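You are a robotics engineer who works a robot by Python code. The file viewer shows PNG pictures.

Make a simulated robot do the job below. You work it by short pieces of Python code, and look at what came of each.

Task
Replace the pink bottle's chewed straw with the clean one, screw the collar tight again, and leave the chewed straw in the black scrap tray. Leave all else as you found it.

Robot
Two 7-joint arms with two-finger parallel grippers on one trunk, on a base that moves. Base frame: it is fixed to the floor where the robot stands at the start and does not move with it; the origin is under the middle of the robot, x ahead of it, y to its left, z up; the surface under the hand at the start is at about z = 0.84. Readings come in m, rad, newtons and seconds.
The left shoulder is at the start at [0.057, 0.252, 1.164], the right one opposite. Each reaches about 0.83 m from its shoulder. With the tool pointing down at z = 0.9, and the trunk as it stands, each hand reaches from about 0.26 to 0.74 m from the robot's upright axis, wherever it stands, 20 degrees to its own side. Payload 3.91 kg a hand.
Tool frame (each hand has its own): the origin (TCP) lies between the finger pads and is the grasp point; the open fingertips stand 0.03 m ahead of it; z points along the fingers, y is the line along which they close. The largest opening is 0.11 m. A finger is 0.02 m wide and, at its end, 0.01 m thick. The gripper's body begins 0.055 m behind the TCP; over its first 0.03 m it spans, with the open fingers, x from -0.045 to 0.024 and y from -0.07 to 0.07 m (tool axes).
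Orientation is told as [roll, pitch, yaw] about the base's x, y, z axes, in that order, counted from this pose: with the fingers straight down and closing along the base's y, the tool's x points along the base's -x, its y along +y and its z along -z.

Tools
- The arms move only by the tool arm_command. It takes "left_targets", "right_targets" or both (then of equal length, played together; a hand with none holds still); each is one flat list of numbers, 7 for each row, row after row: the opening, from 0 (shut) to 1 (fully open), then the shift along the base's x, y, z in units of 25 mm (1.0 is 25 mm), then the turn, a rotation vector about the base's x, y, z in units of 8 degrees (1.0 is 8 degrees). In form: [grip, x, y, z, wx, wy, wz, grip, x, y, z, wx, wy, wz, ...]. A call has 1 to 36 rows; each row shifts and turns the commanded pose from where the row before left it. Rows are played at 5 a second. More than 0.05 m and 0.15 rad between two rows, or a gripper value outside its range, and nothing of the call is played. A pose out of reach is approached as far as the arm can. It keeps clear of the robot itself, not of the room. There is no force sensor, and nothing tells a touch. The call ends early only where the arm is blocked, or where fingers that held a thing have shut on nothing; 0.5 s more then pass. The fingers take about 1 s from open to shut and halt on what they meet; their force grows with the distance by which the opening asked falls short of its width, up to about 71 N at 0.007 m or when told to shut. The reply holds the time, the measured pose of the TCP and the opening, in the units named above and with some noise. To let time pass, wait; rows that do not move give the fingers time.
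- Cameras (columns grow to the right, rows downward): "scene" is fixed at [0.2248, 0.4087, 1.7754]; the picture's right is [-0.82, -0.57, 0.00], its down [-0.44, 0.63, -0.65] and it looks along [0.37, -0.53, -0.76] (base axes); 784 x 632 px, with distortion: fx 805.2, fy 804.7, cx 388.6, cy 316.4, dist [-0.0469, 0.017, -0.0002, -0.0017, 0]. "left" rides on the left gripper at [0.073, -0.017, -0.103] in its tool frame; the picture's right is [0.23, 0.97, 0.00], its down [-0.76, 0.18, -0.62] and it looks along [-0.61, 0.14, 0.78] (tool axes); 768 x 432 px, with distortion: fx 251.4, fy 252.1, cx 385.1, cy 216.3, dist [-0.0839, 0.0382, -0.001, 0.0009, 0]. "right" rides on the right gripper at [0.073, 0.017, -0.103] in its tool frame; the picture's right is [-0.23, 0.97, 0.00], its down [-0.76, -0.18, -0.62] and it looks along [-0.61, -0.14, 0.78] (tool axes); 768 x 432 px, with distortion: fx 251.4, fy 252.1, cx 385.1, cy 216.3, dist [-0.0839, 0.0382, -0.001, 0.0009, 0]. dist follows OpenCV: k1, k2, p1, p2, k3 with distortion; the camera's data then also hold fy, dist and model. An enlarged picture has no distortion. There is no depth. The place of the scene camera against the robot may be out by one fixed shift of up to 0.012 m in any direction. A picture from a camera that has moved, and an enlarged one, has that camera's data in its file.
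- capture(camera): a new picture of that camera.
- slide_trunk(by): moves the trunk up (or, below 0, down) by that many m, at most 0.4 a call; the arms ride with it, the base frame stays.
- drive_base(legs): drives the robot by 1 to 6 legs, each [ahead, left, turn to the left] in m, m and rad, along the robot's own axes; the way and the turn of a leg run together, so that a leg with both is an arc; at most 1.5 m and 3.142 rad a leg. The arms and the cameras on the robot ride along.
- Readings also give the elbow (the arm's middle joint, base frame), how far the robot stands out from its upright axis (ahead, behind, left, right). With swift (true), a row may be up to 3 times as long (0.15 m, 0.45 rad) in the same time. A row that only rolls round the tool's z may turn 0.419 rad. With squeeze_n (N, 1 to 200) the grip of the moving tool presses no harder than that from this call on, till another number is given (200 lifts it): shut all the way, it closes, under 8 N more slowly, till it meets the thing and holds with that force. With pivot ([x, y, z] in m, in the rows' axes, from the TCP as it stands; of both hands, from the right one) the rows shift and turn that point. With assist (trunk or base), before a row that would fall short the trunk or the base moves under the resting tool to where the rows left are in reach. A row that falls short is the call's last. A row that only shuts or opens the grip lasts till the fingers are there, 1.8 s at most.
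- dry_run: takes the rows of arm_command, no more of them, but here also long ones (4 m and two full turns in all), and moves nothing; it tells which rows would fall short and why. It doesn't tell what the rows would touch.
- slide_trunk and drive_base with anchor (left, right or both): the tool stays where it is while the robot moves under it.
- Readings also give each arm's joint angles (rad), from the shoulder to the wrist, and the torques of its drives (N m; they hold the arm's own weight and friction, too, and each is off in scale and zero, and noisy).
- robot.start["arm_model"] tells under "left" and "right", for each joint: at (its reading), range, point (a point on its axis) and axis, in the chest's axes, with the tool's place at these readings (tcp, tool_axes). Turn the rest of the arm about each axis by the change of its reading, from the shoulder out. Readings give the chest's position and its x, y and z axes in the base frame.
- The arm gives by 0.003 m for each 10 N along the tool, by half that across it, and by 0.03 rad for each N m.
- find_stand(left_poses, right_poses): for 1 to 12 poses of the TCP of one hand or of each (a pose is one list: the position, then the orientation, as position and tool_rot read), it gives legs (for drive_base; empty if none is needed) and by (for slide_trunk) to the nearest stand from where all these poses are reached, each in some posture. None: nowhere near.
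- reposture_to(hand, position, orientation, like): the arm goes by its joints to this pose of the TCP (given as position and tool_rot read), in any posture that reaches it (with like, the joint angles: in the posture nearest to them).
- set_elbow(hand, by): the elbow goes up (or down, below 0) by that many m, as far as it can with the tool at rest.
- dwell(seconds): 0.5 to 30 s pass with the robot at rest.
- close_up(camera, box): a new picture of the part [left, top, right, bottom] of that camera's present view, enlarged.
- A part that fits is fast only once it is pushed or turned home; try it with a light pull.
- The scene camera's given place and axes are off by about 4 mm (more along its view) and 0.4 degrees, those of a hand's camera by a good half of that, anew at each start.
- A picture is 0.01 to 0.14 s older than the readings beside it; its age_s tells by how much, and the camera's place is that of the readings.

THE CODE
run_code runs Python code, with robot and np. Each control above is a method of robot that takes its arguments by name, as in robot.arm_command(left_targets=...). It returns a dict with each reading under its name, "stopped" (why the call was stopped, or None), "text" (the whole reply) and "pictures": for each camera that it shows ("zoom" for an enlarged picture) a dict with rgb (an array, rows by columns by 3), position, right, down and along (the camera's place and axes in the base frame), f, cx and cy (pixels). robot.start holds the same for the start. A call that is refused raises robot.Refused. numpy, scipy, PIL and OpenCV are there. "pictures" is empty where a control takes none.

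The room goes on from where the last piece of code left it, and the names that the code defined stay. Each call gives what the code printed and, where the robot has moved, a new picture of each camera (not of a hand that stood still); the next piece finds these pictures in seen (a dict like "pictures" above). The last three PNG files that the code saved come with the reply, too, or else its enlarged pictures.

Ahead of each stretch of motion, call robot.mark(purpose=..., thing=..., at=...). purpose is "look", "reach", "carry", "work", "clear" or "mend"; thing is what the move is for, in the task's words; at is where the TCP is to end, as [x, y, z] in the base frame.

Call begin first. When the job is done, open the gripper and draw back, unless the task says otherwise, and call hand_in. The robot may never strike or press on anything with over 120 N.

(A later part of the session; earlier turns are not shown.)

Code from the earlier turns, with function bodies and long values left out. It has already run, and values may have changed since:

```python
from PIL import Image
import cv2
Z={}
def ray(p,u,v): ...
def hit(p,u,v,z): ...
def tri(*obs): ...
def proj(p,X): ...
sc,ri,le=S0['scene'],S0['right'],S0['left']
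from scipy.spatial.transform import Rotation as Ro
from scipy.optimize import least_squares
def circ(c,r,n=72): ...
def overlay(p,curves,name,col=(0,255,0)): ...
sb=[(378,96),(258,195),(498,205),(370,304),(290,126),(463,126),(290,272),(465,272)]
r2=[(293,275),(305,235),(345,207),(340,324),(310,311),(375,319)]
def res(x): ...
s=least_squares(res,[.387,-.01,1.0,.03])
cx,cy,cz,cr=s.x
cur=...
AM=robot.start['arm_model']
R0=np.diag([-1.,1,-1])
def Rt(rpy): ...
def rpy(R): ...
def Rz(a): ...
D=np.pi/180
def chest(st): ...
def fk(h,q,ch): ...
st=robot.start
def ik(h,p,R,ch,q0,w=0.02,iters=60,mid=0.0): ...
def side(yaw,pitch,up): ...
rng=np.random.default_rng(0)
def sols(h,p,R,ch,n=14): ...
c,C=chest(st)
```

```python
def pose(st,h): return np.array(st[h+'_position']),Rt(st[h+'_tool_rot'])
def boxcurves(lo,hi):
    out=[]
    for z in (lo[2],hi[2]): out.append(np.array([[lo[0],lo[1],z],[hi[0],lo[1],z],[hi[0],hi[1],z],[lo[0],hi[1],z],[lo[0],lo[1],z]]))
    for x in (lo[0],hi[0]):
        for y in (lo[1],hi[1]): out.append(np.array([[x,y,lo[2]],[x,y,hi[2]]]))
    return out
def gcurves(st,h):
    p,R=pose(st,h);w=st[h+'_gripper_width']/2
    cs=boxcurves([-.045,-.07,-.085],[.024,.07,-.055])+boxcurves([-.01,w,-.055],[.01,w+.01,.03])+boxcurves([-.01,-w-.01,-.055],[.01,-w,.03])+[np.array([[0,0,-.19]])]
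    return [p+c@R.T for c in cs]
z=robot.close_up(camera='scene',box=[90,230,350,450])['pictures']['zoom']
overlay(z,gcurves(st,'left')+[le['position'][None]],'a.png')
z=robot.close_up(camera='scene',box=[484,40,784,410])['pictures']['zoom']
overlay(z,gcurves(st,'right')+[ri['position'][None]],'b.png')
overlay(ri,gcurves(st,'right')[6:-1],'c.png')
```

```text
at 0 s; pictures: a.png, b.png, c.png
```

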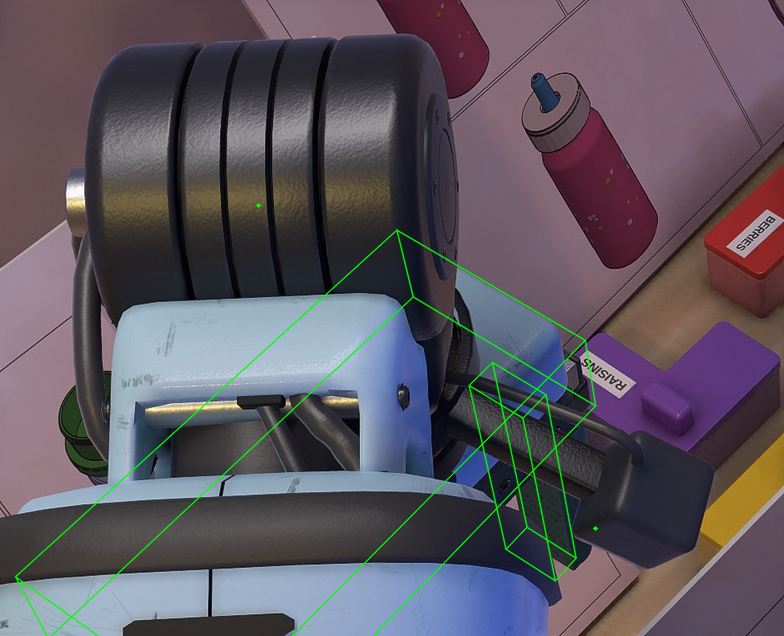

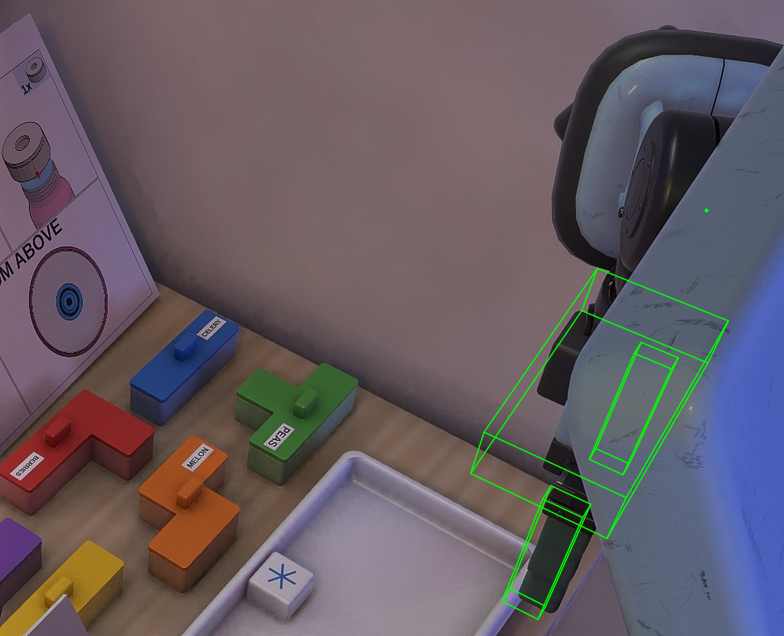

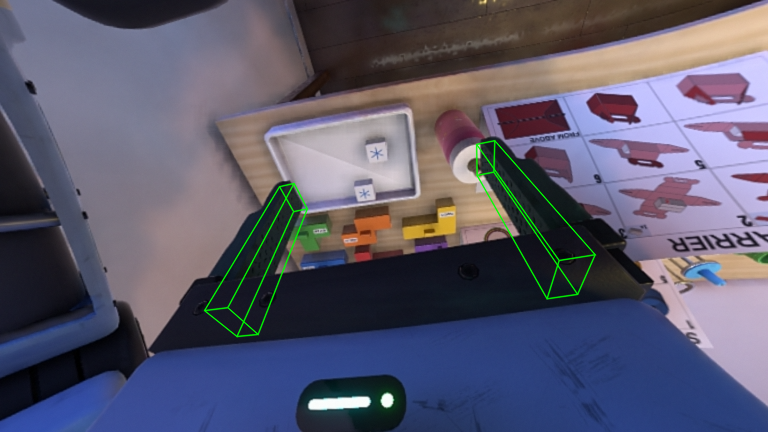

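```python
from scipy.interpolate import CubicSpline, PchipInterpolator
TZ=0.847
def gpts(h,w):
    P=[]
    for s in(-1,1):
        for z,t in((.03,.01),(.015,.012),(.005,.018),(-.02,.02),(-.05,.022)):
            for x in(-.01,.01): P+=[[x,s*w/2,z,0],[x,s*(w/2+t),z,0]]
        for z in(-.055,-.085,-.11):
            for x in(-.045,-.01,.024): P+=[[x,s*.07,z,0],[x,s*.035,z,0],[x,0,z,0]]
    P+=[[0,0,-.19,.05],[0,0,-.14,.045],[.081,-.019 if h=='left' else .019,-.113,.022]]
    return np.array(P)
def quad(a,b,c): return np.array(a),np.array(b)-a,np.array(c)-a
CARDS={'lunch':quad([.359,.046,TZ],[.386,.464,TZ],[.515,.036,1.104]),'tower':quad([.655,.0,TZ],[.678,.414,TZ],[.811,-.01,1.104]),'bcard':quad([.765,-.465,TZ],[.787,-.045,TZ],[.921,-.475,1.104])}
def dquad(X,Q):
    o,u,v=Q;d=X-o;a=np.clip(d@u/(u@u),0,1);b=np.clip(d@v/(v@v),0,1)
    return np.linalg.norm(d-a[:,None]*u-b[:,None]*v,axis=1)
def clear(X,r):
    out={k:(dquad(X,Q)-r).min() for k,Q in CARDS.items()}
    dx=np.maximum(0,(.295+.051*X[:,1])-X[:,0]);dz=np.maximum(0,X[:,2]-TZ)
    out['table']=(np.hypot(dx,dz)-r).min();out['wall']=(X[:,1]+.455+.05*X[:,0]-r).min()
    return out
def hand_pts(h,p,R,w):
    G=gpts(h,w);return p+G[:,:3]@R.T,G[:,3]
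def arm_pts(P):
    s=np.linspace(0,1,6)[:,None]
    return np.r_[P[1]+(P[3]-P[1])*s,P[3]+(P[5]-P[3])*s[:5]],np.r_[np.full(6,.075),.075,.075,.07,.065,.06]
def report(h,path,ch,q,every=3):
    for i,(p,R,w) in enumerate(path):
        q,e,P=ik(h,p,R,ch,q)
        if i%every==0 or i==len(path)-1:
            a=clear(*hand_pts(h,p,R,w));b=clear(*arm_pts(P));ka=min(a,key=a.get);kb=min(b,key=b.get)
            print(i,p.round(3),q.round(2),'e%.3f'%e,'elb',P[3].round(2),ka,'%.3f'%a[ka],'| arm',kb,'%.3f'%b[kb])
    return q
B=np.array([.387,-.011])
for yaw in(-20,-30,-40):
  for pit in (0,5,10):
    for zz in (.93,.94):
        R=side(yaw,pit,True);p=np.r_[B,zz]-.005*R[:,2]
        print(yaw,pit,zz,{k:round(v,3) for k,v in clear(*hand_pts('left',p,R,.085)).items() if k in('lunch','table')})
```

```text
-20 0 0.93 {'lunch': np.float64(0.004), 'table': np.float64(0.038)}
-20 0 0.94 {'lunch': np.float64(0.002), 'table': np.float64(0.048)}
-20 5 0.93 {'lunch': np.float64(0.003), 'table': np.float64(0.043)}
-20 5 0.94 {'lunch': np.float64(0.002), 'table': np.float64(0.053)}
-20 10 0.93 {'lunch': np.float64(0.002), 'table': np.float64(0.049)}
-20 10 0.94 {'lunch': np.float64(0.003), 'table': np.float64(0.059)}
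-30 0 0.93 {'lunch': np.float64(0.002), 'table': np.float64(0.038)}
-30 0 0.94 {'lunch': np.float64(0.004), 'table': np.float64(0.048)}
-30 5 0.93 {'lunch': np.float64(0.003), 'table': np.float64(0.043)}
-30 5 0.94 {'lunch': np.float64(0.003), 'table': np.float64(0.053)}
-30 10 0.93 {'lunch': np.float64(0.003), 'table': np.float64(0.049)}
-30 10 0.94 {'lunch': np.float64(0.003), 'table': np.float64(0.059)}
-40 0 0.93 {'lunch': np.float64(0.001), 'table': np.float64(0.038)}
-40 0 0.94 {'lunch': np.float64(0.002), 'table': np.float64(0.048)}
-40 5 0.93 {'lunch': np.float64(0.002), 'table': np.float64(0.043)}
-40 5 0.94 {'lunch': np.float64(0.003), 'table': np.float64(0.053)}
-40 10 0.93 {'lunch': np.float64(0.0), 'table': np.float64(0.049)}
-40 10 0.94 {'lunch': np.float64(0.005), 'table': np.float64(0.059)}
at 0 s; pictures: none, as the robot has not moved
```

```python
for yaw in(10,0,-10,-20):
  for sh in (.01,.015):
    for zz in (.94,.95):
        R=side(yaw,5,True);p=np.r_[B,zz]-sh*R[:,2]
        print(yaw,sh,zz,{k:round(float(v),3) for k,v in clear(*hand_pts('left',p,R,.08)).items() if k in('lunch',)})
for dx,dy in((-0.1,0.08),(-0.14,0.1)):
  ch=(c+[dx,dy,0],C)
  for zz in (.95,1.18):
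    print(dx,dy,zz)
    for q,P in sols('left',[.375,-.011,zz],side(0,5,True),ch): print('  ',q.round(2),'elb',P[3].round(2),'wr',P[5].round(2))
for yaw in (0,-10):
  print(robot.find_stand(left_poses=[[.375,-.011,z,*rpy(side(yaw,5,True))] for z in (.95,1.02,1.18)],right_poses=[[.387,-.011,1.015,0,0,0]]*3)['text'])
```

```text
10 0.01 0.94 {'lunch': 0.01}
10 0.01 0.95 {'lunch': 0.015}
10 0.015 0.94 {'lunch': 0.014}
10 0.015 0.95 {'lunch': 0.019}
0 0.01 0.94 {'lunch': 0.004}
0 0.01 0.95 {'lunch': 0.008}
0 0.015 0.94 {'lunch': 0.008}
0 0.015 0.95 {'lunch': 0.012}
-10 0.01 0.94 {'lunch': 0.008}
-10 0.01 0.95 {'lunch': 0.008}
-10 0.015 0.94 {'lunch': 0.007}
-10 0.015 0.95 {'lunch': 0.008}
-20 0.01 0.94 {'lunch': 0.006}
-20 0.01 0.95 {'lunch': 0.008}
-20 0.015 0.94 {'lunch': 0.007}
-20 0.015 0.95 {'lunch': 0.011}
-0.1 0.08 0.95
   [ 0.59 -0.25 -0.96  1.75  1.95  1.1   0.98] elb [0.03 0.23 0.85] wr [ 0.19 -0.01  0.97]
   [ 0.87 -0.1  -1.2   1.75 -0.98 -1.4  -2.  ] elb [0.11 0.27 0.87] wr [ 0.19 -0.01  0.97]
-0.1 0.08 1.18
   [ 1.15 -0.4  -0.94  1.93  2.34  1.65  0.6 ] elb [0.17 0.18 0.95] wr [ 0.19 -0.01  1.2 ]
   [ 1.84 -0.1  -1.36  1.93 -0.09 -2.01 -1.82] elb [0.28 0.27 1.12] wr [ 0.19 -0.01  1.2 ]
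   [ 2.48 -0.11 -1.81  1.93 -2.53  1.82  2.03] elb [0.25 0.27 1.31] wr [ 0.19 -0.01  1.2 ]
-0.14 0.1 0.95
   [ 0.71 -0.29 -0.93  1.58  1.99  1.09  1.05] elb [0.02 0.23 0.87] wr [ 0.19 -0.01  0.97]
   [ 1.02 -0.14 -1.23  1.58 -0.88 -1.4  -1.9 ] elb [0.11 0.28 0.9 ] wr [ 0.19 -0.01  0.97]
   [ 2.02 -0.3  -2.22  1.58 -2.86  1.75  2.26] elb [0.23 0.23 1.15] wr [ 0.19 -0.01  0.97]
-0.14 0.1 1.18
   [ 2.43 -0.13 -1.82  1.76 -2.6   1.72  1.95] elb [0.22 0.28 1.29] wr [ 0.19 -0.01  1.2 ]
   [ 1.99 -0.1  -1.47  1.76  0.08 -1.87 -1.65] elb [0.24 0.29 1.16] wr [ 0.19 -0.01  1.2 ]
   [ 1.25 -0.4  -0.91  1.76  2.4   1.58  0.69] elb [0.15 0.2  0.98] wr [ 0.19 -0.01  1.2 ]
legs: [[-0.075, 0.0, 0.0]]
by: -0.1
legs: [[-0.075, 0.0, 0.0]]
by: 0.0
at 0 s; pictures: scene
```

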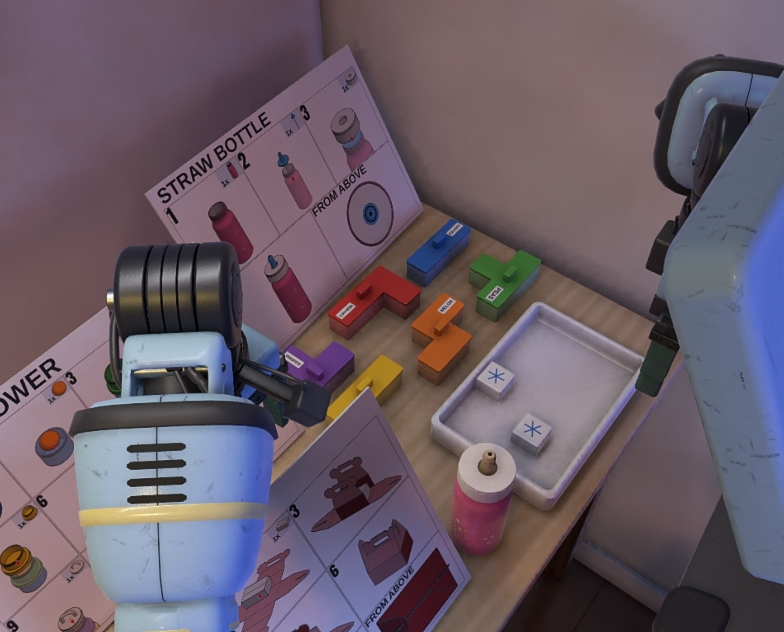

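```python
robot.mark(purpose='reach',thing='pink bottle',at=[0.416,0.277,1.194])
st=robot.drive_base(legs=[[-0.12,0.07,0]])
print(st['text'])
print({k:v['position'] for k,v in st['pictures'].items()})
```

```text
t: 1.7
left_position: [0.4132, 0.2768, 1.1941]
left_tool_rot: [0.0, -0.002, -0.001]
left_gripper_width: 0.11
left_joint angles: [2.251, 0.56, -1.297, 1.396, 1.735, -2.011, 0.904]
left_joint torques: [18.64, -0.05, 6.28, 0.92, 0.33, 0.03, 0.24]
left_elbow: [0.2196, 0.4733, 1.25]
right_position: [0.1545, -0.0435, 1.2186]
right_tool_rot: [-0.001, -0.003, 0.002]
right_gripper_width: 0.1098
right_joint angles: [2.246, 0.449, -0.934, 2.161, -0.906, 2.011, -1.199]
right_joint torques: [12.38, 0.37, 4.15, -3.75, -0.05, 0.02, 0.02]
right_elbow: [0.2328, -0.3052, 1.2611]
trunk travel left (down, up): [-0.425, 0.089]
robot x, y, heading: [-0.1245, 0.0699, -0.007]
stands out: [0.587, 0.28, 0.482, 0.448]
chest position: [-0.0842, 0.0714, 1.1727]
chest axes: [[0.9136, -0.0001, -0.4067], [-0.0001, 1.0, -0.0005], [0.4067, 0.0005, 0.9136]]
{}
at 2 s; pictures: scene, right, left
```

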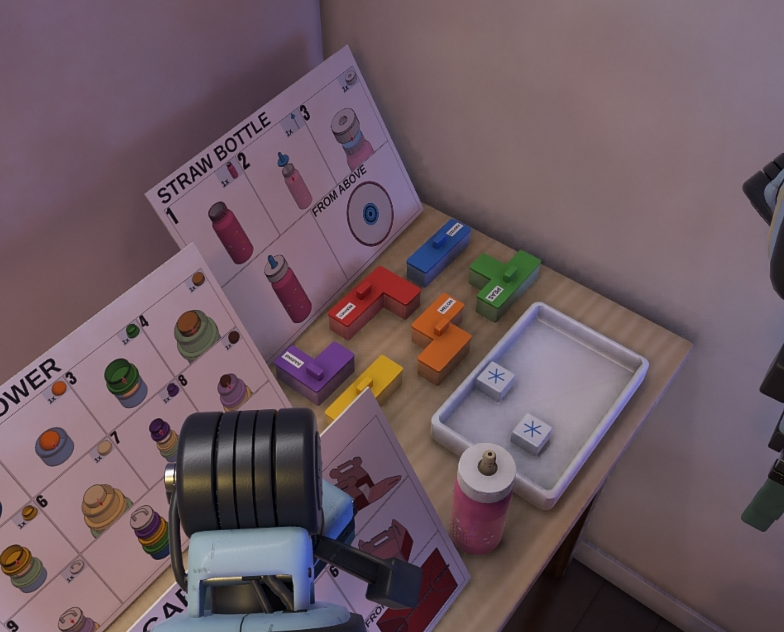

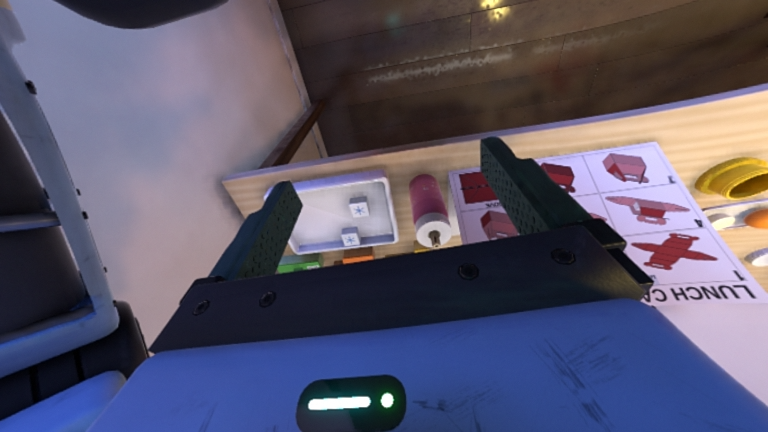

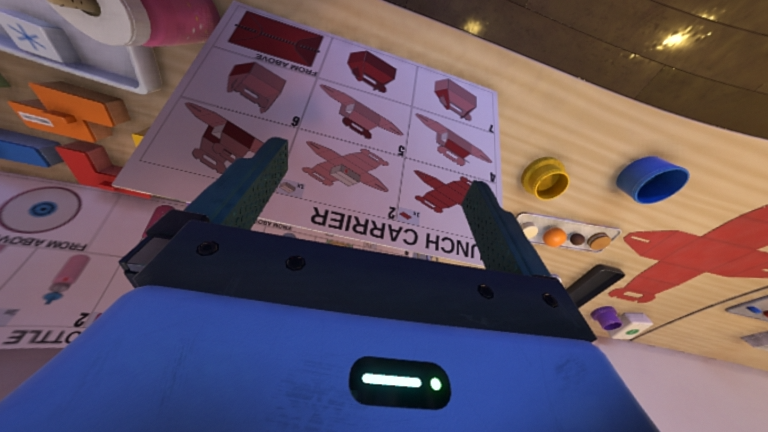

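```python
S1=dict(seen)
print('card TR',tri((sc,369,389),(le,144,54),(S1['left'],111.5,185)))
print('card BR',tri((sc,470,579),(ri,483,105),(S1['right'],448,171),(S1['left'],235,1)))
print('card BL',tri((S1['right'],657,141),(S1['left'],498,91),(le,584,12)))
print('card TL',tri((S1['right'],767,300),(le,631,200)))
print('table corner',tri((seen['scene'],693,343),(ri,216,121),(S1['right'],222,180)))
Z['r3']=robot.close_up(camera='right',box=[370,165,510,255])['pictures']['zoom']
overlay(Z['r3'],cur,'a.png')
Z['l3']=robot.close_up(camera='left',box=[20,0,260,110])['pictures']['zoom']
overlay(Z['l3'],cur,'b.png')
```

```text
card TR (array([0.5143, 0.0336, 1.1017]), [0.002890690921632796, 0.0023045990013670003, 0.0015597131649184458])
card BR (array([0.3617, 0.0465, 0.8479]), [0.001894293550762326, 0.0030614183255826964, 0.0017714578942383814, 0.0036818482892050095])
card BL (array([0.3867, 0.4625, 0.8476]), [0.0006242570967867054, 0.0007764254530075429, 0.00025576233087499557])
card TL (array([0.5394, 0.4547, 1.1014]), [0.001423500140065366, 0.0014235001400654907])
table corner (array([ 0.2737, -0.4545,  0.8369]), [0.004495052809360307, 0.003260353138761152, 0.0019489116382776775])
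at 2 s; pictures: a.png, b.png
```

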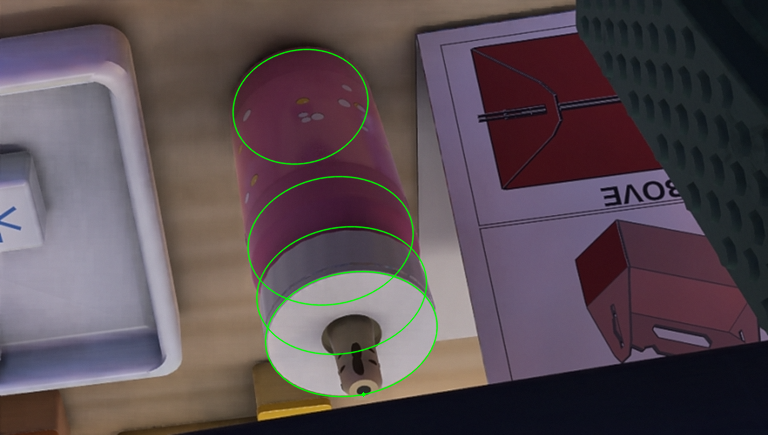

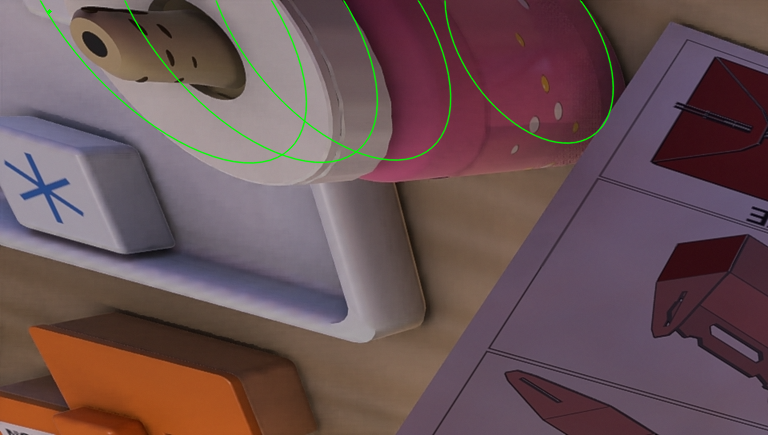

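```python
CARDS['lunch']=quad([.3607,.046,TZ],[.386,.463,TZ],[.514,.035,1.102])
def mkrows(p0,Rr0,path):
    rows=[];p,R=p0,Rr0
    for pn,Rn,w in path:
        rows.append([float(np.clip(w/0.11,0,1)),*((pn-p)/0.025),*(Ro.from_matrix(Rn@R.T).as_rotvec()/(8*D))]);p,R=pn,Rn
    return np.array(rows)
def ease(n,a=0.25):
    t=(np.arange(n)+.5)/n;v=np.minimum(1,np.minimum(t,1-t)/a);return np.cumsum(v)/v.sum()
def slerp(Ra,Rb,s): return Ro.from_rotvec(s*Ro.from_matrix(Rb@Ra.T).as_rotvec()).as_matrix()@Ra
CMD={h:(*pose(st,h),0.11) for h in('left','right')}
def flat(h,path): return [float(x) for x in mkrows(CMD[h][0],CMD[h][1],path).ravel()]
def lim(h,path):
    r=mkrows(CMD[h][0],CMD[h][1],path);return len(r),round(np.linalg.norm(r[:,1:4],axis=1).max()*.025,4),round(np.linalg.norm(r[:,4:],axis=1).max()*8*D,3)
def dry(**paths): return robot.dry_run(**{h+'_targets':flat(h,p) for h,p in paths.items()})['text']
def show(hs=('left','right')):
    print('t',st['t'],'stopped',st['stopped'])
    for h in hs:
        p,R=pose(st,h)
        print(h,p,'dev mm',((p-CMD[h][0])*1000).round(1),'devrot',Ro.from_matrix(R@CMD[h][1].T).as_rotvec().round(3),'w',st[h+'_gripper_width'],'\n   q',st[h+'_joint angles'],'tq',st[h+'_joint torques'],'elb',st[h+'_elbow'])
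def go(left=None,right=None,quiet=False,**kw):
    global st
    paths={h:p for h,p in(('left',left),('right',right)) if p}
    st=robot.arm_command(**{h+'_targets':flat(h,p) for h,p in paths.items()},**kw)
    for h,p in paths.items(): CMD[h]=p[-1]
    if st['stopped']: print(st['text'])
    if not quiet: show()
    return st
def line(a,p,R=None,w=None,n=None,v=0.03):
    p0,Ra,w0=a;p=np.array(p,float);R=Ra if R is None else R;w=w0 if w is None else w
    if n is None: n=int(max(2,np.ceil(np.linalg.norm(p-p0)/v/.75),np.ceil(Ro.from_matrix(R@Ra.T).magnitude()/.135/.75)))
    return [(p0+(p-p0)*s,slerp(Ra,R,s),w0+(w-w0)*s) for s in ease(n)]
ch=chest(st)
RH=side(-8,5,True)
pre=np.r_[B,.95]-.085*RH[:,2]
qL0=np.array(st['left_joint angles']);qL1,e,P=ik('left',pre,RH,ch,[1.0,-0.05,-1.25,1.8,-0.8,-1.35,-1.9]);print(qL1,e,P[3])
n=32;pL=[]
pa,Ra,_,_=fk('left',qL0,ch)
for s in ease(n,.15):
    p,R,_,_=fk('left',qL0+(qL1-qL0)*s,ch);pL.append((p+(CMD['left'][0]-pa)*(1-s),R,.11-.03*s))
pL[-1]=(pre,RH,.08)
print(lim('left',pL));report('left',pL,ch,qL0)
above=np.r_[B,1.10]
pR=[(CMD['right'][0]+(above-CMD['right'][0])*np.array([min(1,s*1.0)**.8,s,s*s]),slerp(CMD['right'][1],R0,s),.11-.03*s) for s in ease(n,.15)]
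pR=[(p,Rz(-185*D*s)@R,w) for (p,R,w),s in zip(pR,ease(n,.15))]
print(lim('right',pR));report('right',pR,ch,st['right_joint angles'])
print(dry(left=pL,right=pR))
```

```text
[ 0.9099  0.0724 -1.3507  2.0018 -0.885  -1.4708 -2.0012] 9.945724999963911e-05 [0.0974 0.3183 0.873 ]
(32, np.float64(0.025), np.float64(0.141))
0 [0.414 0.276 1.191] [ 2.25  0.56 -1.3   1.4   1.73 -2.01  0.89] e0.000 elb [0.22 0.48 1.25] lunch 0.117 | arm lunch 0.235
3 [0.432 0.269 1.153] [ 2.2   0.54 -1.36  1.43  1.61 -1.94  0.73] e0.000 elb [0.23 0.47 1.23] lunch 0.080 | arm lunch 0.204
6 [0.457 0.252 1.086] [ 2.13  0.49 -1.47  1.5   1.4  -1.82  0.44] e0.000 elb [0.24 0.45 1.21] lunch 0.011 | arm lunch 0.151
9 [0.472 0.228 1.027] [ 2.08  0.44 -1.59  1.56  1.21 -1.68  0.18] e0.000 elb [0.25 0.44 1.19] lunch 0.001 | arm lunch 0.117
12 [0.475 0.196 0.977] [ 2.04  0.38 -1.73  1.63  1.01 -1.56 -0.02] e0.000 elb [0.25 0.42 1.18] lunch 0.003 | arm lunch 0.105
15 [0.466 0.157 0.94 ] [ 2.02  0.3  -1.87  1.7   0.81 -1.47 -0.18] e0.000 elb [0.26 0.4  1.17] lunch 0.001 | arm lunch 0.104
18 [0.444 0.113 0.917] [ 2.03  0.2  -2.01  1.77  0.62 -1.44 -0.29] e0.000 elb [0.27 0.36 1.16] lunch 0.001 | arm lunch 0.114
21 [0.412 0.071 0.909] [ 2.05  0.07 -2.14  1.83  0.46 -1.49 -0.37] e0.000 elb [0.27 0.32 1.17] lunch 0.008 | arm table 0.134
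24 [0.372 0.034 0.917] [ 2.09 -0.08 -2.25  1.9   0.35 -1.62 -0.45] e0.000 elb [0.26 0.27 1.18] lunch 0.005 | arm table 0.137
27 [0.328 0.009 0.94 ] [ 2.14 -0.24 -2.31  1.96  0.32 -1.8  -0.56] e0.000 elb [0.25 0.22 1.19] lunch 0.037 | arm table 0.157
30 [0.305 0.001 0.956] [ 2.17 -0.33 -2.33  2.    0.34 -1.92 -0.62] e0.000 elb [0.24 0.2  1.2 ] lunch 0.067 | arm table 0.172
31 [0.303 0.001 0.957] [ 2.18 -0.33 -2.33  2.    0.35 -1.92 -0.63] e0.000 elb [0.24 0.19 1.2 ] lunch 0.069 | arm table 0.174
(32, np.float64(0.0108), np.float64(0.119))
0 [ 0.157 -0.043  1.219] [ 2.25  0.46 -0.95  2.15 -0.91  2.01 -1.21] e0.000 elb [ 0.23 -0.31  1.26] lunch 0.342 | arm wall 0.086
3 [ 0.179 -0.042  1.218] [ 2.27  0.48 -1.    2.1  -0.96  2.   -1.11] e0.000 elb [ 0.23 -0.31  1.26] lunch 0.313 | arm wall 0.081
6 [ 0.211 -0.038  1.215] [ 2.29  0.49 -1.09  2.01 -1.02  1.98 -0.89] e0.000 elb [ 0.22 -0.31  1.27] lunch 0.269 | arm wall 0.076
9 [ 0.238 -0.034  1.209] [ 2.32  0.5  -1.18  1.94 -1.07  1.95 -0.64] e0.000 elb [ 0.22 -0.32  1.27] lunch 0.234 | arm wall 0.075
12 [ 0.264 -0.031  1.201] [ 2.34  0.5  -1.26  1.88 -1.11  1.91 -0.38] e0.000 elb [ 0.22 -0.31  1.28] lunch 0.207 | arm wall 0.077
15 [ 0.288 -0.027  1.189] [ 2.35  0.49 -1.34  1.82 -1.15  1.86 -0.1 ] e0.000 elb [ 0.22 -0.31  1.28] lunch 0.182 | arm wall 0.080
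18 [ 0.311 -0.024  1.174] [ 2.35  0.47 -1.41  1.76 -1.18  1.82  0.19] e0.000 elb [ 0.22 -0.31  1.28] lunch 0.165 | arm wall 0.085
21 [ 0.333 -0.02   1.157] [ 2.35  0.46 -1.48  1.7  -1.21  1.77  0.48] e0.000 elb [ 0.23 -0.3   1.28] lunch 0.155 | arm wall 0.091
24 [ 0.355 -0.016  1.137] [ 2.34  0.43 -1.55  1.64 -1.24  1.71  0.78] e0.000 elb [ 0.23 -0.29  1.27] lunch 0.144 | arm wall 0.098
27 [ 0.376 -0.013  1.114] [ 2.32  0.41 -1.61  1.59 -1.26  1.66  1.08] e0.000 elb [ 0.23 -0.29  1.27] lunch 0.105 | arm wall 0.107
30 [ 0.386 -0.011  1.101] [ 2.31  0.39 -1.64  1.55 -1.28  1.63  1.23] e0.000 elb [ 0.24 -0.28  1.26] lunch 0.082 | arm wall 0.112
31 [ 0.387 -0.011  1.1  ] [ 2.31  0.39 -1.64  1.55 -1.28  1.63  1.24] e0.000 elb [ 0.24 -0.28  1.26] lunch 0.080 | arm wall 0.112
every row is in reach
at 2 s; pictures: scene
```

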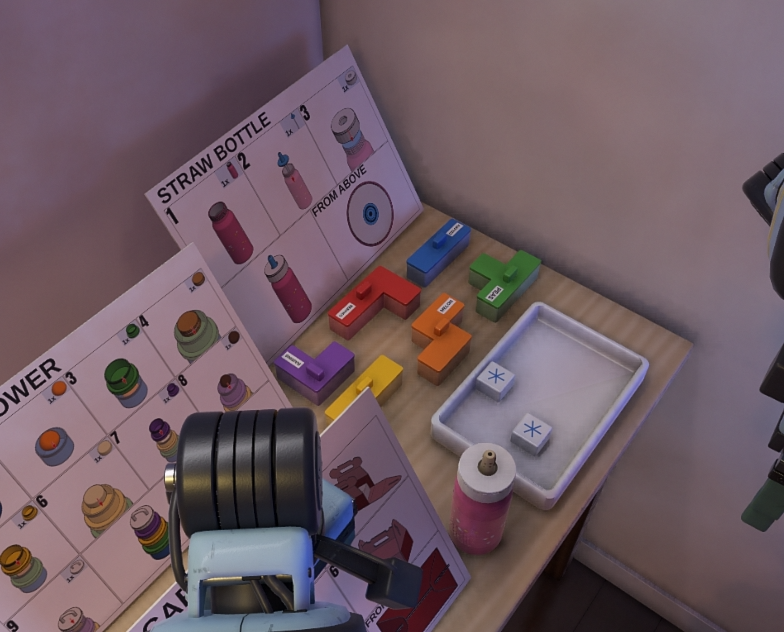

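```python
L0,Rr0=CMD['left'],CMD['right']
def fL(s):
    R=fk('left',qL0+(qL1-qL0)*s,ch)[1] if s<1-1e-9 else RH
    return (L0[0]+(pre-L0[0])*s,R,.11-.03*s)
def fR(s): return (Rr0[0]+(above-Rr0[0])*np.array([s**.8,s,s*s]),Rz(-265*D*s)@slerp(Rr0[1],R0,s),.11-.03*s)
ss=np.r_[.5*ease(19,.12),.5+.5*ease(19,.12)]
pL=[fL(s) for s in ss];pR=[fR(s) for s in ss]
print(lim('left',pL),lim('right',pR));report('left',pL,ch,qL0)
def hh(a,b):
    X,r=hand_pts('left',*a);Y,s=hand_pts('right',*b)
    return (np.linalg.norm(X[:,None]-Y[None],axis=2)-r[:,None]-s[None]).min()
print('hand-hand',min(hh(a,b) for a,b in zip(pL,pR)))
t=dry(left=pL[:19],right=pR[:19]);print(t)
mn=min(min(clear(*hand_pts('left',*a)).values()) for a in pL);print(mn)
if mn>.04 and t.startswith('every'):
    robot.mark(purpose='reach',thing='pink bottle and its collar',at=pre.tolist())
    go(left=pL[:19],right=pR[:19])
```

```text
(38, np.float64(0.0113), np.float64(0.114)) (38, np.float64(0.0106), np.float64(0.138))
0 [0.412 0.275 1.193] [ 2.25  0.56 -1.3   1.41  1.73 -2.01  0.89] e0.000 elb [0.22 0.48 1.25] lunch 0.119 | arm lunch 0.237
3 [0.404 0.253 1.174] [ 2.24  0.53 -1.34  1.54  1.64 -1.99  0.76] e0.000 elb [0.22 0.47 1.25] lunch 0.111 | arm lunch 0.234
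6 [0.394 0.228 1.153] [ 2.24  0.49 -1.39  1.67  1.54 -1.96  0.59] e0.000 elb [0.23 0.46 1.24] lunch 0.098 | arm lunch 0.230
9 [0.384 0.204 1.131] [ 2.23  0.45 -1.45  1.79  1.44 -1.93  0.41] e0.000 elb [0.24 0.44 1.24] lunch 0.087 | arm lunch 0.229
12 [0.374 0.179 1.11 ] [ 2.23  0.41 -1.52  1.9   1.32 -1.89  0.22] e0.000 elb [0.24 0.43 1.24] lunch 0.079 | arm lunch 0.233
15 [0.364 0.154 1.089] [ 2.24  0.36 -1.6   2.    1.19 -1.84  0.05] e0.000 elb [0.25 0.41 1.24] lunch 0.076 | arm lunch 0.239
18 [0.358 0.139 1.076] [ 2.25  0.32 -1.66  2.06  1.11 -1.81 -0.05] e0.000 elb [0.25 0.4  1.24] lunch 0.075 | arm lunch 0.240
21 [0.352 0.123 1.062] [ 2.25  0.28 -1.73  2.11  1.01 -1.78 -0.15] e0.000 elb [0.25 0.39 1.25] lunch 0.076 | arm lunch 0.239
24 [0.342 0.099 1.041] [ 2.27  0.2  -1.85  2.16  0.85 -1.73 -0.27] e0.000 elb [0.26 0.36 1.25] lunch 0.080 | arm lunch 0.237
27 [0.332 0.074 1.02 ] [ 2.28  0.1  -1.99  2.19  0.69 -1.72 -0.36] e0.000 elb [0.26 0.33 1.25] lunch 0.084 | arm lunch 0.235
30 [0.322 0.049 0.999] [ 2.29 -0.04 -2.12  2.17  0.54 -1.74 -0.42] e0.000 elb [0.26 0.28 1.25] lunch 0.077 | arm table 0.227
33 [0.313 0.024 0.978] [ 2.27 -0.21 -2.25  2.11  0.45 -1.81 -0.48] e0.000 elb [0.25 0.23 1.24] lunch 0.071 | arm table 0.201
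36 [0.304 0.003 0.959] [ 2.24 -0.37 -2.35  2.01  0.42 -1.89 -0.54] e0.000 elb [0.23 0.18 1.22] lunch 0.069 | arm table 0.179
37 [0.303 0.001 0.957] [ 2.23 -0.38 -2.36  2.    0.42 -1.89 -0.55] e0.000 elb [0.23 0.18 1.22] lunch 0.069 | arm table 0.177
hand-hand 0.0047822482033173155
every row is in reach
0.06916135886893068
t 6.0 stopped None
left [0.358  0.1399 1.0756] dev mm [-0.2  1.1 -0.2] devrot [-0.002 -0.004 -0.003] w 0.0941 
   q [2.398, 0.302, -1.813, 2.066, 1.196, -1.663, 0.016] tq [16.44, 2.23, 6.4, -1.0, -0.46, -0.35, 0.19] elb [0.2373, 0.3938, 1.2898]
right [ 0.288  -0.0284  1.1868] dev mm [-0.  -1.2 -2.1] devrot [-0.001 -0.003 -0.   ] w 0.0941 
   q [2.674, 0.494, -1.747, 1.822, -0.956, 1.588, 0.449] tq [13.5, 0.6, 5.67, -4.15, -0.02, 0.02, 0.03] elb [0.1759, -0.3124, 1.3542]
at 6 s; pictures: scene, right, left
```

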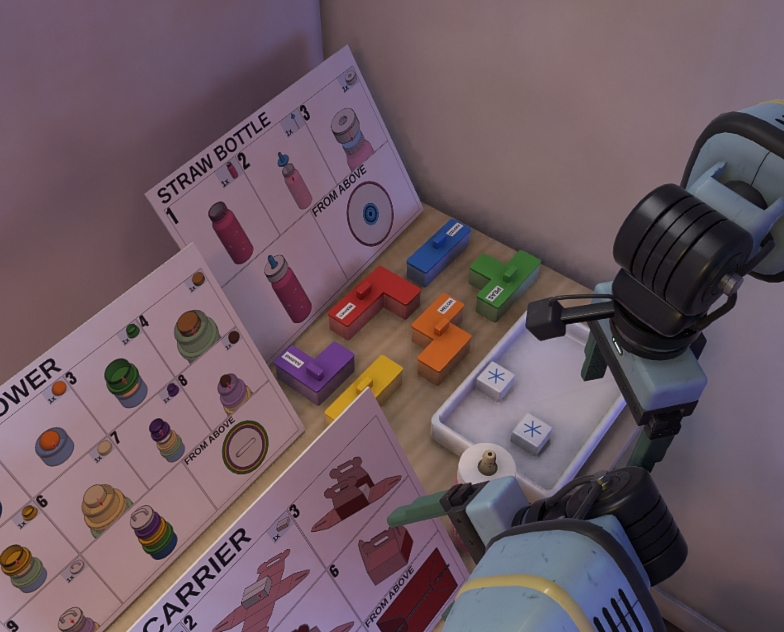

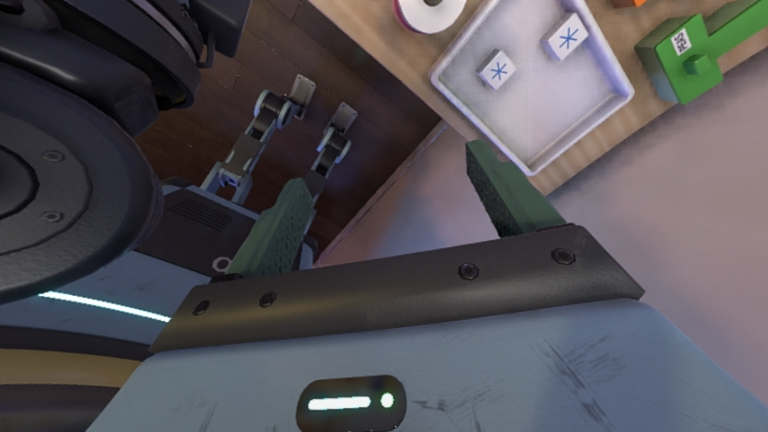

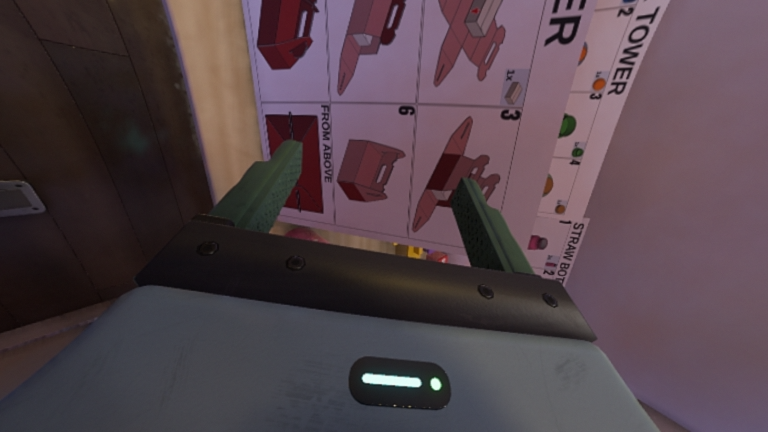

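```python
S2=dict(seen);ch=chest(st)
print(np.array([hh(a,b) for a,b in zip(pL,pR)]).round(3))
q=np.array(st['left_joint angles'])
for tgt in ([1.0,-0.05,-1.25,1.8,-0.8,-1.35,-1.9],[1.4,0.1,-1.6,1.9,-0.5,-1.6,-1.6]):
  qq,e,P=ik('left',pre,RH,ch,tgt);print(qq,P[3])
  for s in np.linspace(0,1,9):
    p,R,P,_=fk('left',q+(qq-q)*s,ch);a=clear(*hand_pts('left',p,R,.094));X,r=hand_pts('left',p,R,.094)
    db=(np.hypot(np.maximum(0,np.linalg.norm(X[:,:2]-B,axis=1)-.0325),np.maximum(0,X[:,2]-1.01))-r).min()
    print(round(s,2),p,P[3],'lunch %.3f bottle %.3f hh %.3f'%(a['lunch'],db,hh((p,R,.094),CMD['right'])))
print(dry(left=pL[19:],right=pR[19:]))
```

```text
[0.241 0.232 0.215 0.199 0.181 0.165 0.145 0.123 0.103 0.073 0.046 0.027 0.017 0.02  0.033 0.035 0.02  0.016 0.016 0.017 0.017 0.023 0.005 0.013
 0.016 0.017 0.023 0.038 0.058 0.072 0.069 0.071 0.077 0.089 0.099 0.104 0.106 0.107]
[ 0.9062  0.0811 -1.3516  2.0117 -0.8868 -1.4716 -2.0007] [0.0977 0.3182 0.8731]
0.0 [0.3588 0.1369 1.0754] [0.2377 0.3916 1.2883] lunch 0.075 bottle 0.121 hh 0.015
0.12 [0.369  0.0967 1.0422] [0.2568 0.3822 1.2322] lunch 0.053 bottle 0.063 hh 0.009
0.25 [0.3703 0.0581 1.0151] [0.2652 0.3729 1.1732] lunch 0.045 bottle 0.010 hh 0.013
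0.38 [0.3652 0.0246 0.9951] [0.2626 0.3636 1.1134] lunch 0.037 bottle 0.000 hh 0.032
0.5 [ 0.3561 -0.0009  0.9817] [0.2489 0.3543 1.0549] lunch 0.029 bottle 0.000 hh 0.059
0.62 [ 0.3451 -0.0163  0.9733] [0.2246 0.3452 0.9998] lunch 0.034 bottle 0.000 hh 0.084
0.75 [ 0.333  -0.0208  0.9678] [0.1905 0.3361 0.95  ] lunch 0.044 bottle 0.000 hh 0.080
0.88 [ 0.3194 -0.0145  0.963 ] [0.1477 0.3271 0.9072] lunch 0.050 bottle 0.012 hh 0.086
1.0 [0.3031 0.0008 0.9574] [0.0977 0.3182 0.8731] lunch 0.069 bottle 0.039 hh 0.099
[ 1.3395  0.0997 -1.7056  2.0117 -0.6013 -1.7885 -1.6605] [0.1989 0.324  0.9598]
0.0 [0.3588 0.1369 1.0754] [0.2377 0.3916 1.2883] lunch 0.075 bottle 0.121 hh 0.015
0.12 [0.3729 0.1161 1.0494] [0.2528 0.3832 1.2482] lunch 0.052 bottle 0.087 hh 0.011
0.25 [0.3801 0.094  1.0256] [0.2625 0.3748 1.2062] lunch 0.038 bottle 0.049 hh 0.014
0.38 [0.3804 0.0717 1.0046] [0.2663 0.3664 1.1631] lunch 0.033 bottle 0.012 hh 0.030
0.5 [0.3745 0.0506 0.9872] [0.2642 0.3579 1.1197] lunch 0.029 bottle 0.000 hh 0.056
0.62 [0.363  0.0321 0.9737] [0.2563 0.3495 1.0769] lunch 0.026 bottle 0.000 hh 0.085
0.75 [0.3468 0.0171 0.9644] [0.2426 0.341  1.0354] lunch 0.032 bottle 0.000 hh 0.084
0.88 [0.3266 0.0065 0.9591] [0.2233 0.3325 0.9962] lunch 0.047 bottle 0.015 hh 0.087
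1.0 [0.3031 0.0008 0.9574] [0.1989 0.324  0.9598] lunch 0.069 bottle 0.039 hh 0.099
every row is in reach
at 6 s; pictures: scene
```

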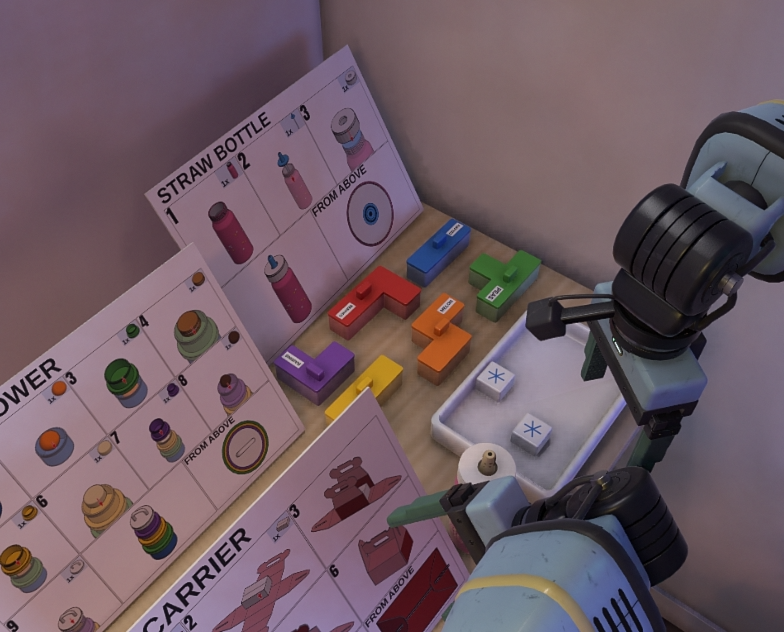

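```python
def swivel(h,p,R,ch,q,dz,steps=400):
    q=np.array(q,float);out=[]
    for i in range(steps):
        pp,RR,P,A=fk(h,q,ch);J=np.r_[np.cross(A,pp-P).T,A.T];nv=np.linalg.svd(J)[2][-1]
        ez=np.cross(A[:3],P[3]-P[:3])[:,2]@nv[:3]
        if abs(ez)<.01:break
        q,e,P=ik(h,p,R,ch,q+nv*np.sign(ez*dz)*.03);out.append((q.copy(),P.copy()))
    return out
sw=swivel('left',CMD['left'][0],CMD['left'][1],ch,q,-1)
for qq,P in sw[::10]: print(qq.round(2),P[3].round(3),{k:round(float(v),3) for k,v in clear(*arm_pts(P)).items() if k in('lunch','table')})
def dbot(h,a):
    X,r=hand_pts(h,*a);return (np.hypot(np.maximum(0,np.linalg.norm(X[:,:2]-B,axis=1)-.0325),np.maximum(0,X[:,2]-1.01))-r).min()
La,Ra_=CMD['left'],CMD['right']
e2=ease(19,.12)
pL2=[(La[0]+(pre-La[0])*np.array([1-(1-s)**1.5,s**2,1-(1-s)**2]),slerp(La[1],RH,s),La[2]+(.08-La[2])*s) for s in e2]
pR2=pR[19:]
print(lim('left',pL2));print(np.array([hh(a,b) for a,b in zip(pL2,pR2)]).round(3));print(np.array([dbot('left',a) for a in pL2]).round(3))
qs=[x for x,P in sw if P[3][2]<0.97]
if qs: report('left',pL2,ch,qs[0])
```

```text
[ 2.38  0.31 -1.8   2.07  1.19 -1.68  0.01] [0.239 0.394 1.284] {'lunch': 0.249, 'table': 0.326}
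[ 2.22  0.33 -1.64  2.07  1.09 -1.83 -0.06] [0.251 0.401 1.237] {'lunch': 0.235, 'table': 0.316}
[ 2.06  0.33 -1.48  2.07  0.98 -1.97 -0.15] [0.259 0.401 1.191] {'lunch': 0.208, 'table': 0.273}
[ 2.02  0.33 -1.44  2.07  0.94 -2.01 -0.18] [0.26  0.399 1.178] {'lunch': 0.201, 'table': 0.261}
[ 2.02  0.33 -1.44  2.07  0.94 -2.01 -0.18] [0.26  0.399 1.178] {'lunch': 0.201, 'table': 0.261}
[ 2.02  0.33 -1.44  2.07  0.94 -2.01 -0.18] [0.26  0.399 1.178] {'lunch': 0.201, 'table': 0.261}
[ 2.02  0.33 -1.44  2.07  0.94 -2.01 -0.18] [0.26  0.399 1.178] {'lunch': 0.201, 'table': 0.261}
[ 2.02  0.33 -1.44  2.07  0.94 -2.01 -0.18] [0.26  0.399 1.178] {'lunch': 0.201, 'table': 0.261}
[ 2.02  0.33 -1.44  2.07  0.94 -2.01 -0.18] [0.26  0.399 1.178] {'lunch': 0.201, 'table': 0.261}
[ 2.02  0.33 -1.44  2.07  0.94 -2.01 -0.18] [0.26  0.399 1.178] {'lunch': 0.201, 'table': 0.261}
[ 2.02  0.33 -1.44  2.07  0.94 -2.01 -0.18] [0.26  0.399 1.178] {'lunch': 0.201, 'table': 0.261}
[ 2.02  0.33 -1.44  2.07  0.94 -2.01 -0.18] [0.26  0.399 1.178] {'lunch': 0.201, 'table': 0.261}
[ 2.02  0.33 -1.44  2.07  0.94 -2.01 -0.18] [0.26  0.399 1.178] {'lunch': 0.201, 'table': 0.261}
[ 2.02  0.33 -1.44  2.07  0.94 -2.01 -0.18] [0.26  0.399 1.178] {'lunch': 0.201, 'table': 0.261}
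[ 2.02  0.33 -1.44  2.07  0.94 -2.01 -0.18] [0.26  0.399 1.178] {'lunch': 0.201, 'table': 0.261}
[ 2.02  0.33 -1.44  2.07  0.94 -2.01 -0.18] [0.26  0.399 1.178] {'lunch': 0.201, 'table': 0.261}
[ 2.02  0.33 -1.44  2.07  0.94 -2.01 -0.18] [0.26  0.399 1.178] {'lunch': 0.201, 'table': 0.261}
[ 2.02  0.33 -1.44  2.07  0.94 -2.01 -0.18] [0.26  0.399 1.178] {'lunch': 0.201, 'table': 0.261}
[ 2.02  0.33 -1.44  2.07  0.94 -2.01 -0.18] [0.26  0.399 1.178] {'lunch': 0.201, 'table': 0.261}
[ 2.02  0.33 -1.44  2.07  0.94 -2.01 -0.18] [0.26  0.399 1.178] {'lunch': 0.201, 'table': 0.261}
[ 2.02  0.33 -1.44  2.07  0.94 -2.01 -0.18] [0.26  0.399 1.178] {'lunch': 0.201, 'table': 0.261}
[ 2.02  0.33 -1.44  2.07  0.94 -2.01 -0.18] [0.26  0.399 1.178] {'lunch': 0.201, 'table': 0.261}
[ 2.02  0.33 -1.44  2.07  0.94 -2.01 -0.18] [0.26  0.399 1.178] {'lunch': 0.201, 'table': 0.261}
[ 2.02  0.33 -1.44  2.07  0.94 -2.01 -0.18] [0.26  0.399 1.178] {'lunch': 0.201, 'table': 0.261}
[ 2.02  0.33 -1.44  2.07  0.94 -2.01 -0.18] [0.26  0.399 1.178] {'lunch': 0.201, 'table': 0.261}
[ 2.02  0.33 -1.44  2.07  0.94 -2.01 -0.18] [0.26  0.399 1.178] {'lunch': 0.201, 'table': 0.261}
[ 2.02  0.33 -1.44  2.07  0.94 -2.01 -0.18] [0.26  0.399 1.178] {'lunch': 0.201, 'table': 0.261}
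[ 2.02  0.33 -1.44  2.07  0.94 -2.01 -0.18] [0.26  0.399 1.178] {'lunch': 0.201, 'table': 0.261}
[ 2.02  0.33 -1.44  2.07  0.94 -2.01 -0.18] [0.26  0.399 1.178] {'lunch': 0.201, 'table': 0.261}
[ 2.02  0.33 -1.44  2.07  0.94 -2.01 -0.18] [0.26  0.399 1.178] {'lunch': 0.201, 'table': 0.261}
[ 2.02  0.33 -1.44  2.07  0.94 -2.01 -0.18] [0.26  0.399 1.178] {'lunch': 0.201, 'table': 0.261}
[ 2.02  0.33 -1.44  2.07  0.94 -2.01 -0.18] [0.26  0.399 1.178] {'lunch': 0.201, 'table': 0.261}
[ 2.02  0.33 -1.44  2.07  0.94 -2.01 -0.18] [0.26  0.399 1.178] {'lunch': 0.201, 'table': 0.261}
[ 2.02  0.33 -1.44  2.07  0.94 -2.01 -0.18] [0.26  0.399 1.178] {'lunch': 0.201, 'table': 0.261}
[ 2.02  0.33 -1.44  2.07  0.94 -2.01 -0.18] [0.26  0.399 1.178] {'lunch': 0.201, 'table': 0.261}
[ 2.02  0.33 -1.44  2.07  0.94 -2.01 -0.18] [0.26  0.399 1.178] {'lunch': 0.201, 'table': 0.261}
[ 2.02  0.33 -1.44  2.07  0.94 -2.01 -0.18] [0.26  0.399 1.178] {'lunch': 0.201, 'table': 0.261}
[ 2.02  0.33 -1.44  2.07  0.94 -2.01 -0.18] [0.26  0.399 1.178] {'lunch': 0.201, 'table': 0.261}
[ 2.02  0.33 -1.44  2.07  0.94 -2.01 -0.18] [0.26  0.399 1.178] {'lunch': 0.201, 'table': 0.261}
[ 2.02  0.33 -1.44  2.07  0.94 -2.01 -0.18] [0.26  0.399 1.178] {'lunch': 0.201, 'table': 0.261}
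(19, np.float64(0.0152), np.float64(0.09))
[0.018 0.02  0.029 0.025 0.033 0.04  0.052 0.061 0.071 0.085 0.1   0.105 0.102 0.101 0.104 0.109 0.109 0.107 0.107]
[0.12  0.114 0.102 0.092 0.079 0.069 0.06  0.05  0.043 0.038 0.03  0.023 0.018 0.015 0.015 0.02  0.026 0.032 0.035]
at 6 s; pictures: none, as the robot has not moved
```

```python
pL2=[(La[0]+(pre-La[0])*np.array([1-(1-s)**3,s**2,1-(1-s)**2])+[-.012*np.sin(np.pi*s**2),0,0],slerp(La[1],RH,s),La[2]+(.08-La[2])*s) for s in e2]
a=np.array([hh(a,b) for a,b in zip(pL2,pR2)]);b=np.array([dbot('left',x) for x in pL2]);print(a.round(3),b.round(3))
t=dry(left=pL2,right=pR2);print(t)
if a.min()>.012 and b.min()>.022 and t.startswith('every'):
    go(left=pL2,right=pR2)
```

```text
[0.018 0.022 0.033 0.023 0.037 0.049 0.06  0.07  0.083 0.099 0.114 0.114 0.112 0.11  0.112 0.111 0.109 0.107 0.107] [0.121 0.116 0.106 0.095 0.085 0.075 0.066 0.059 0.053 0.047 0.042 0.038 0.034 0.031 0.029 0.029 0.03  0.033 0.035]
every row is in reach
t 10.1 stopped None
left [0.2984 0.0219 0.9585] dev mm [-4.7 21.1  1.1] devrot [-0.086  0.041  0.078] w 0.082 
   q [2.136, -0.267, -2.288, 2.054, 0.361, -1.995, -0.565] tq [13.36, 2.31, 4.23, 1.22, -0.39, -0.87, 0.29] elb [0.2535, 0.2115, 1.1908]
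right [ 0.3833 -0.0123  1.1054] dev mm [-3.7 -1.3  5.4] devrot [-0.003  0.004  0.122] w 0.082 
   q [2.655, 0.297, -2.112, 1.564, -0.911, 1.325, 2.367] tq [16.44, 1.42, 5.2, -4.57, 0.06, -0.04, -0.03] elb [0.1991, -0.2507, 1.3521]
at 10 s; pictures: scene, right, left
```

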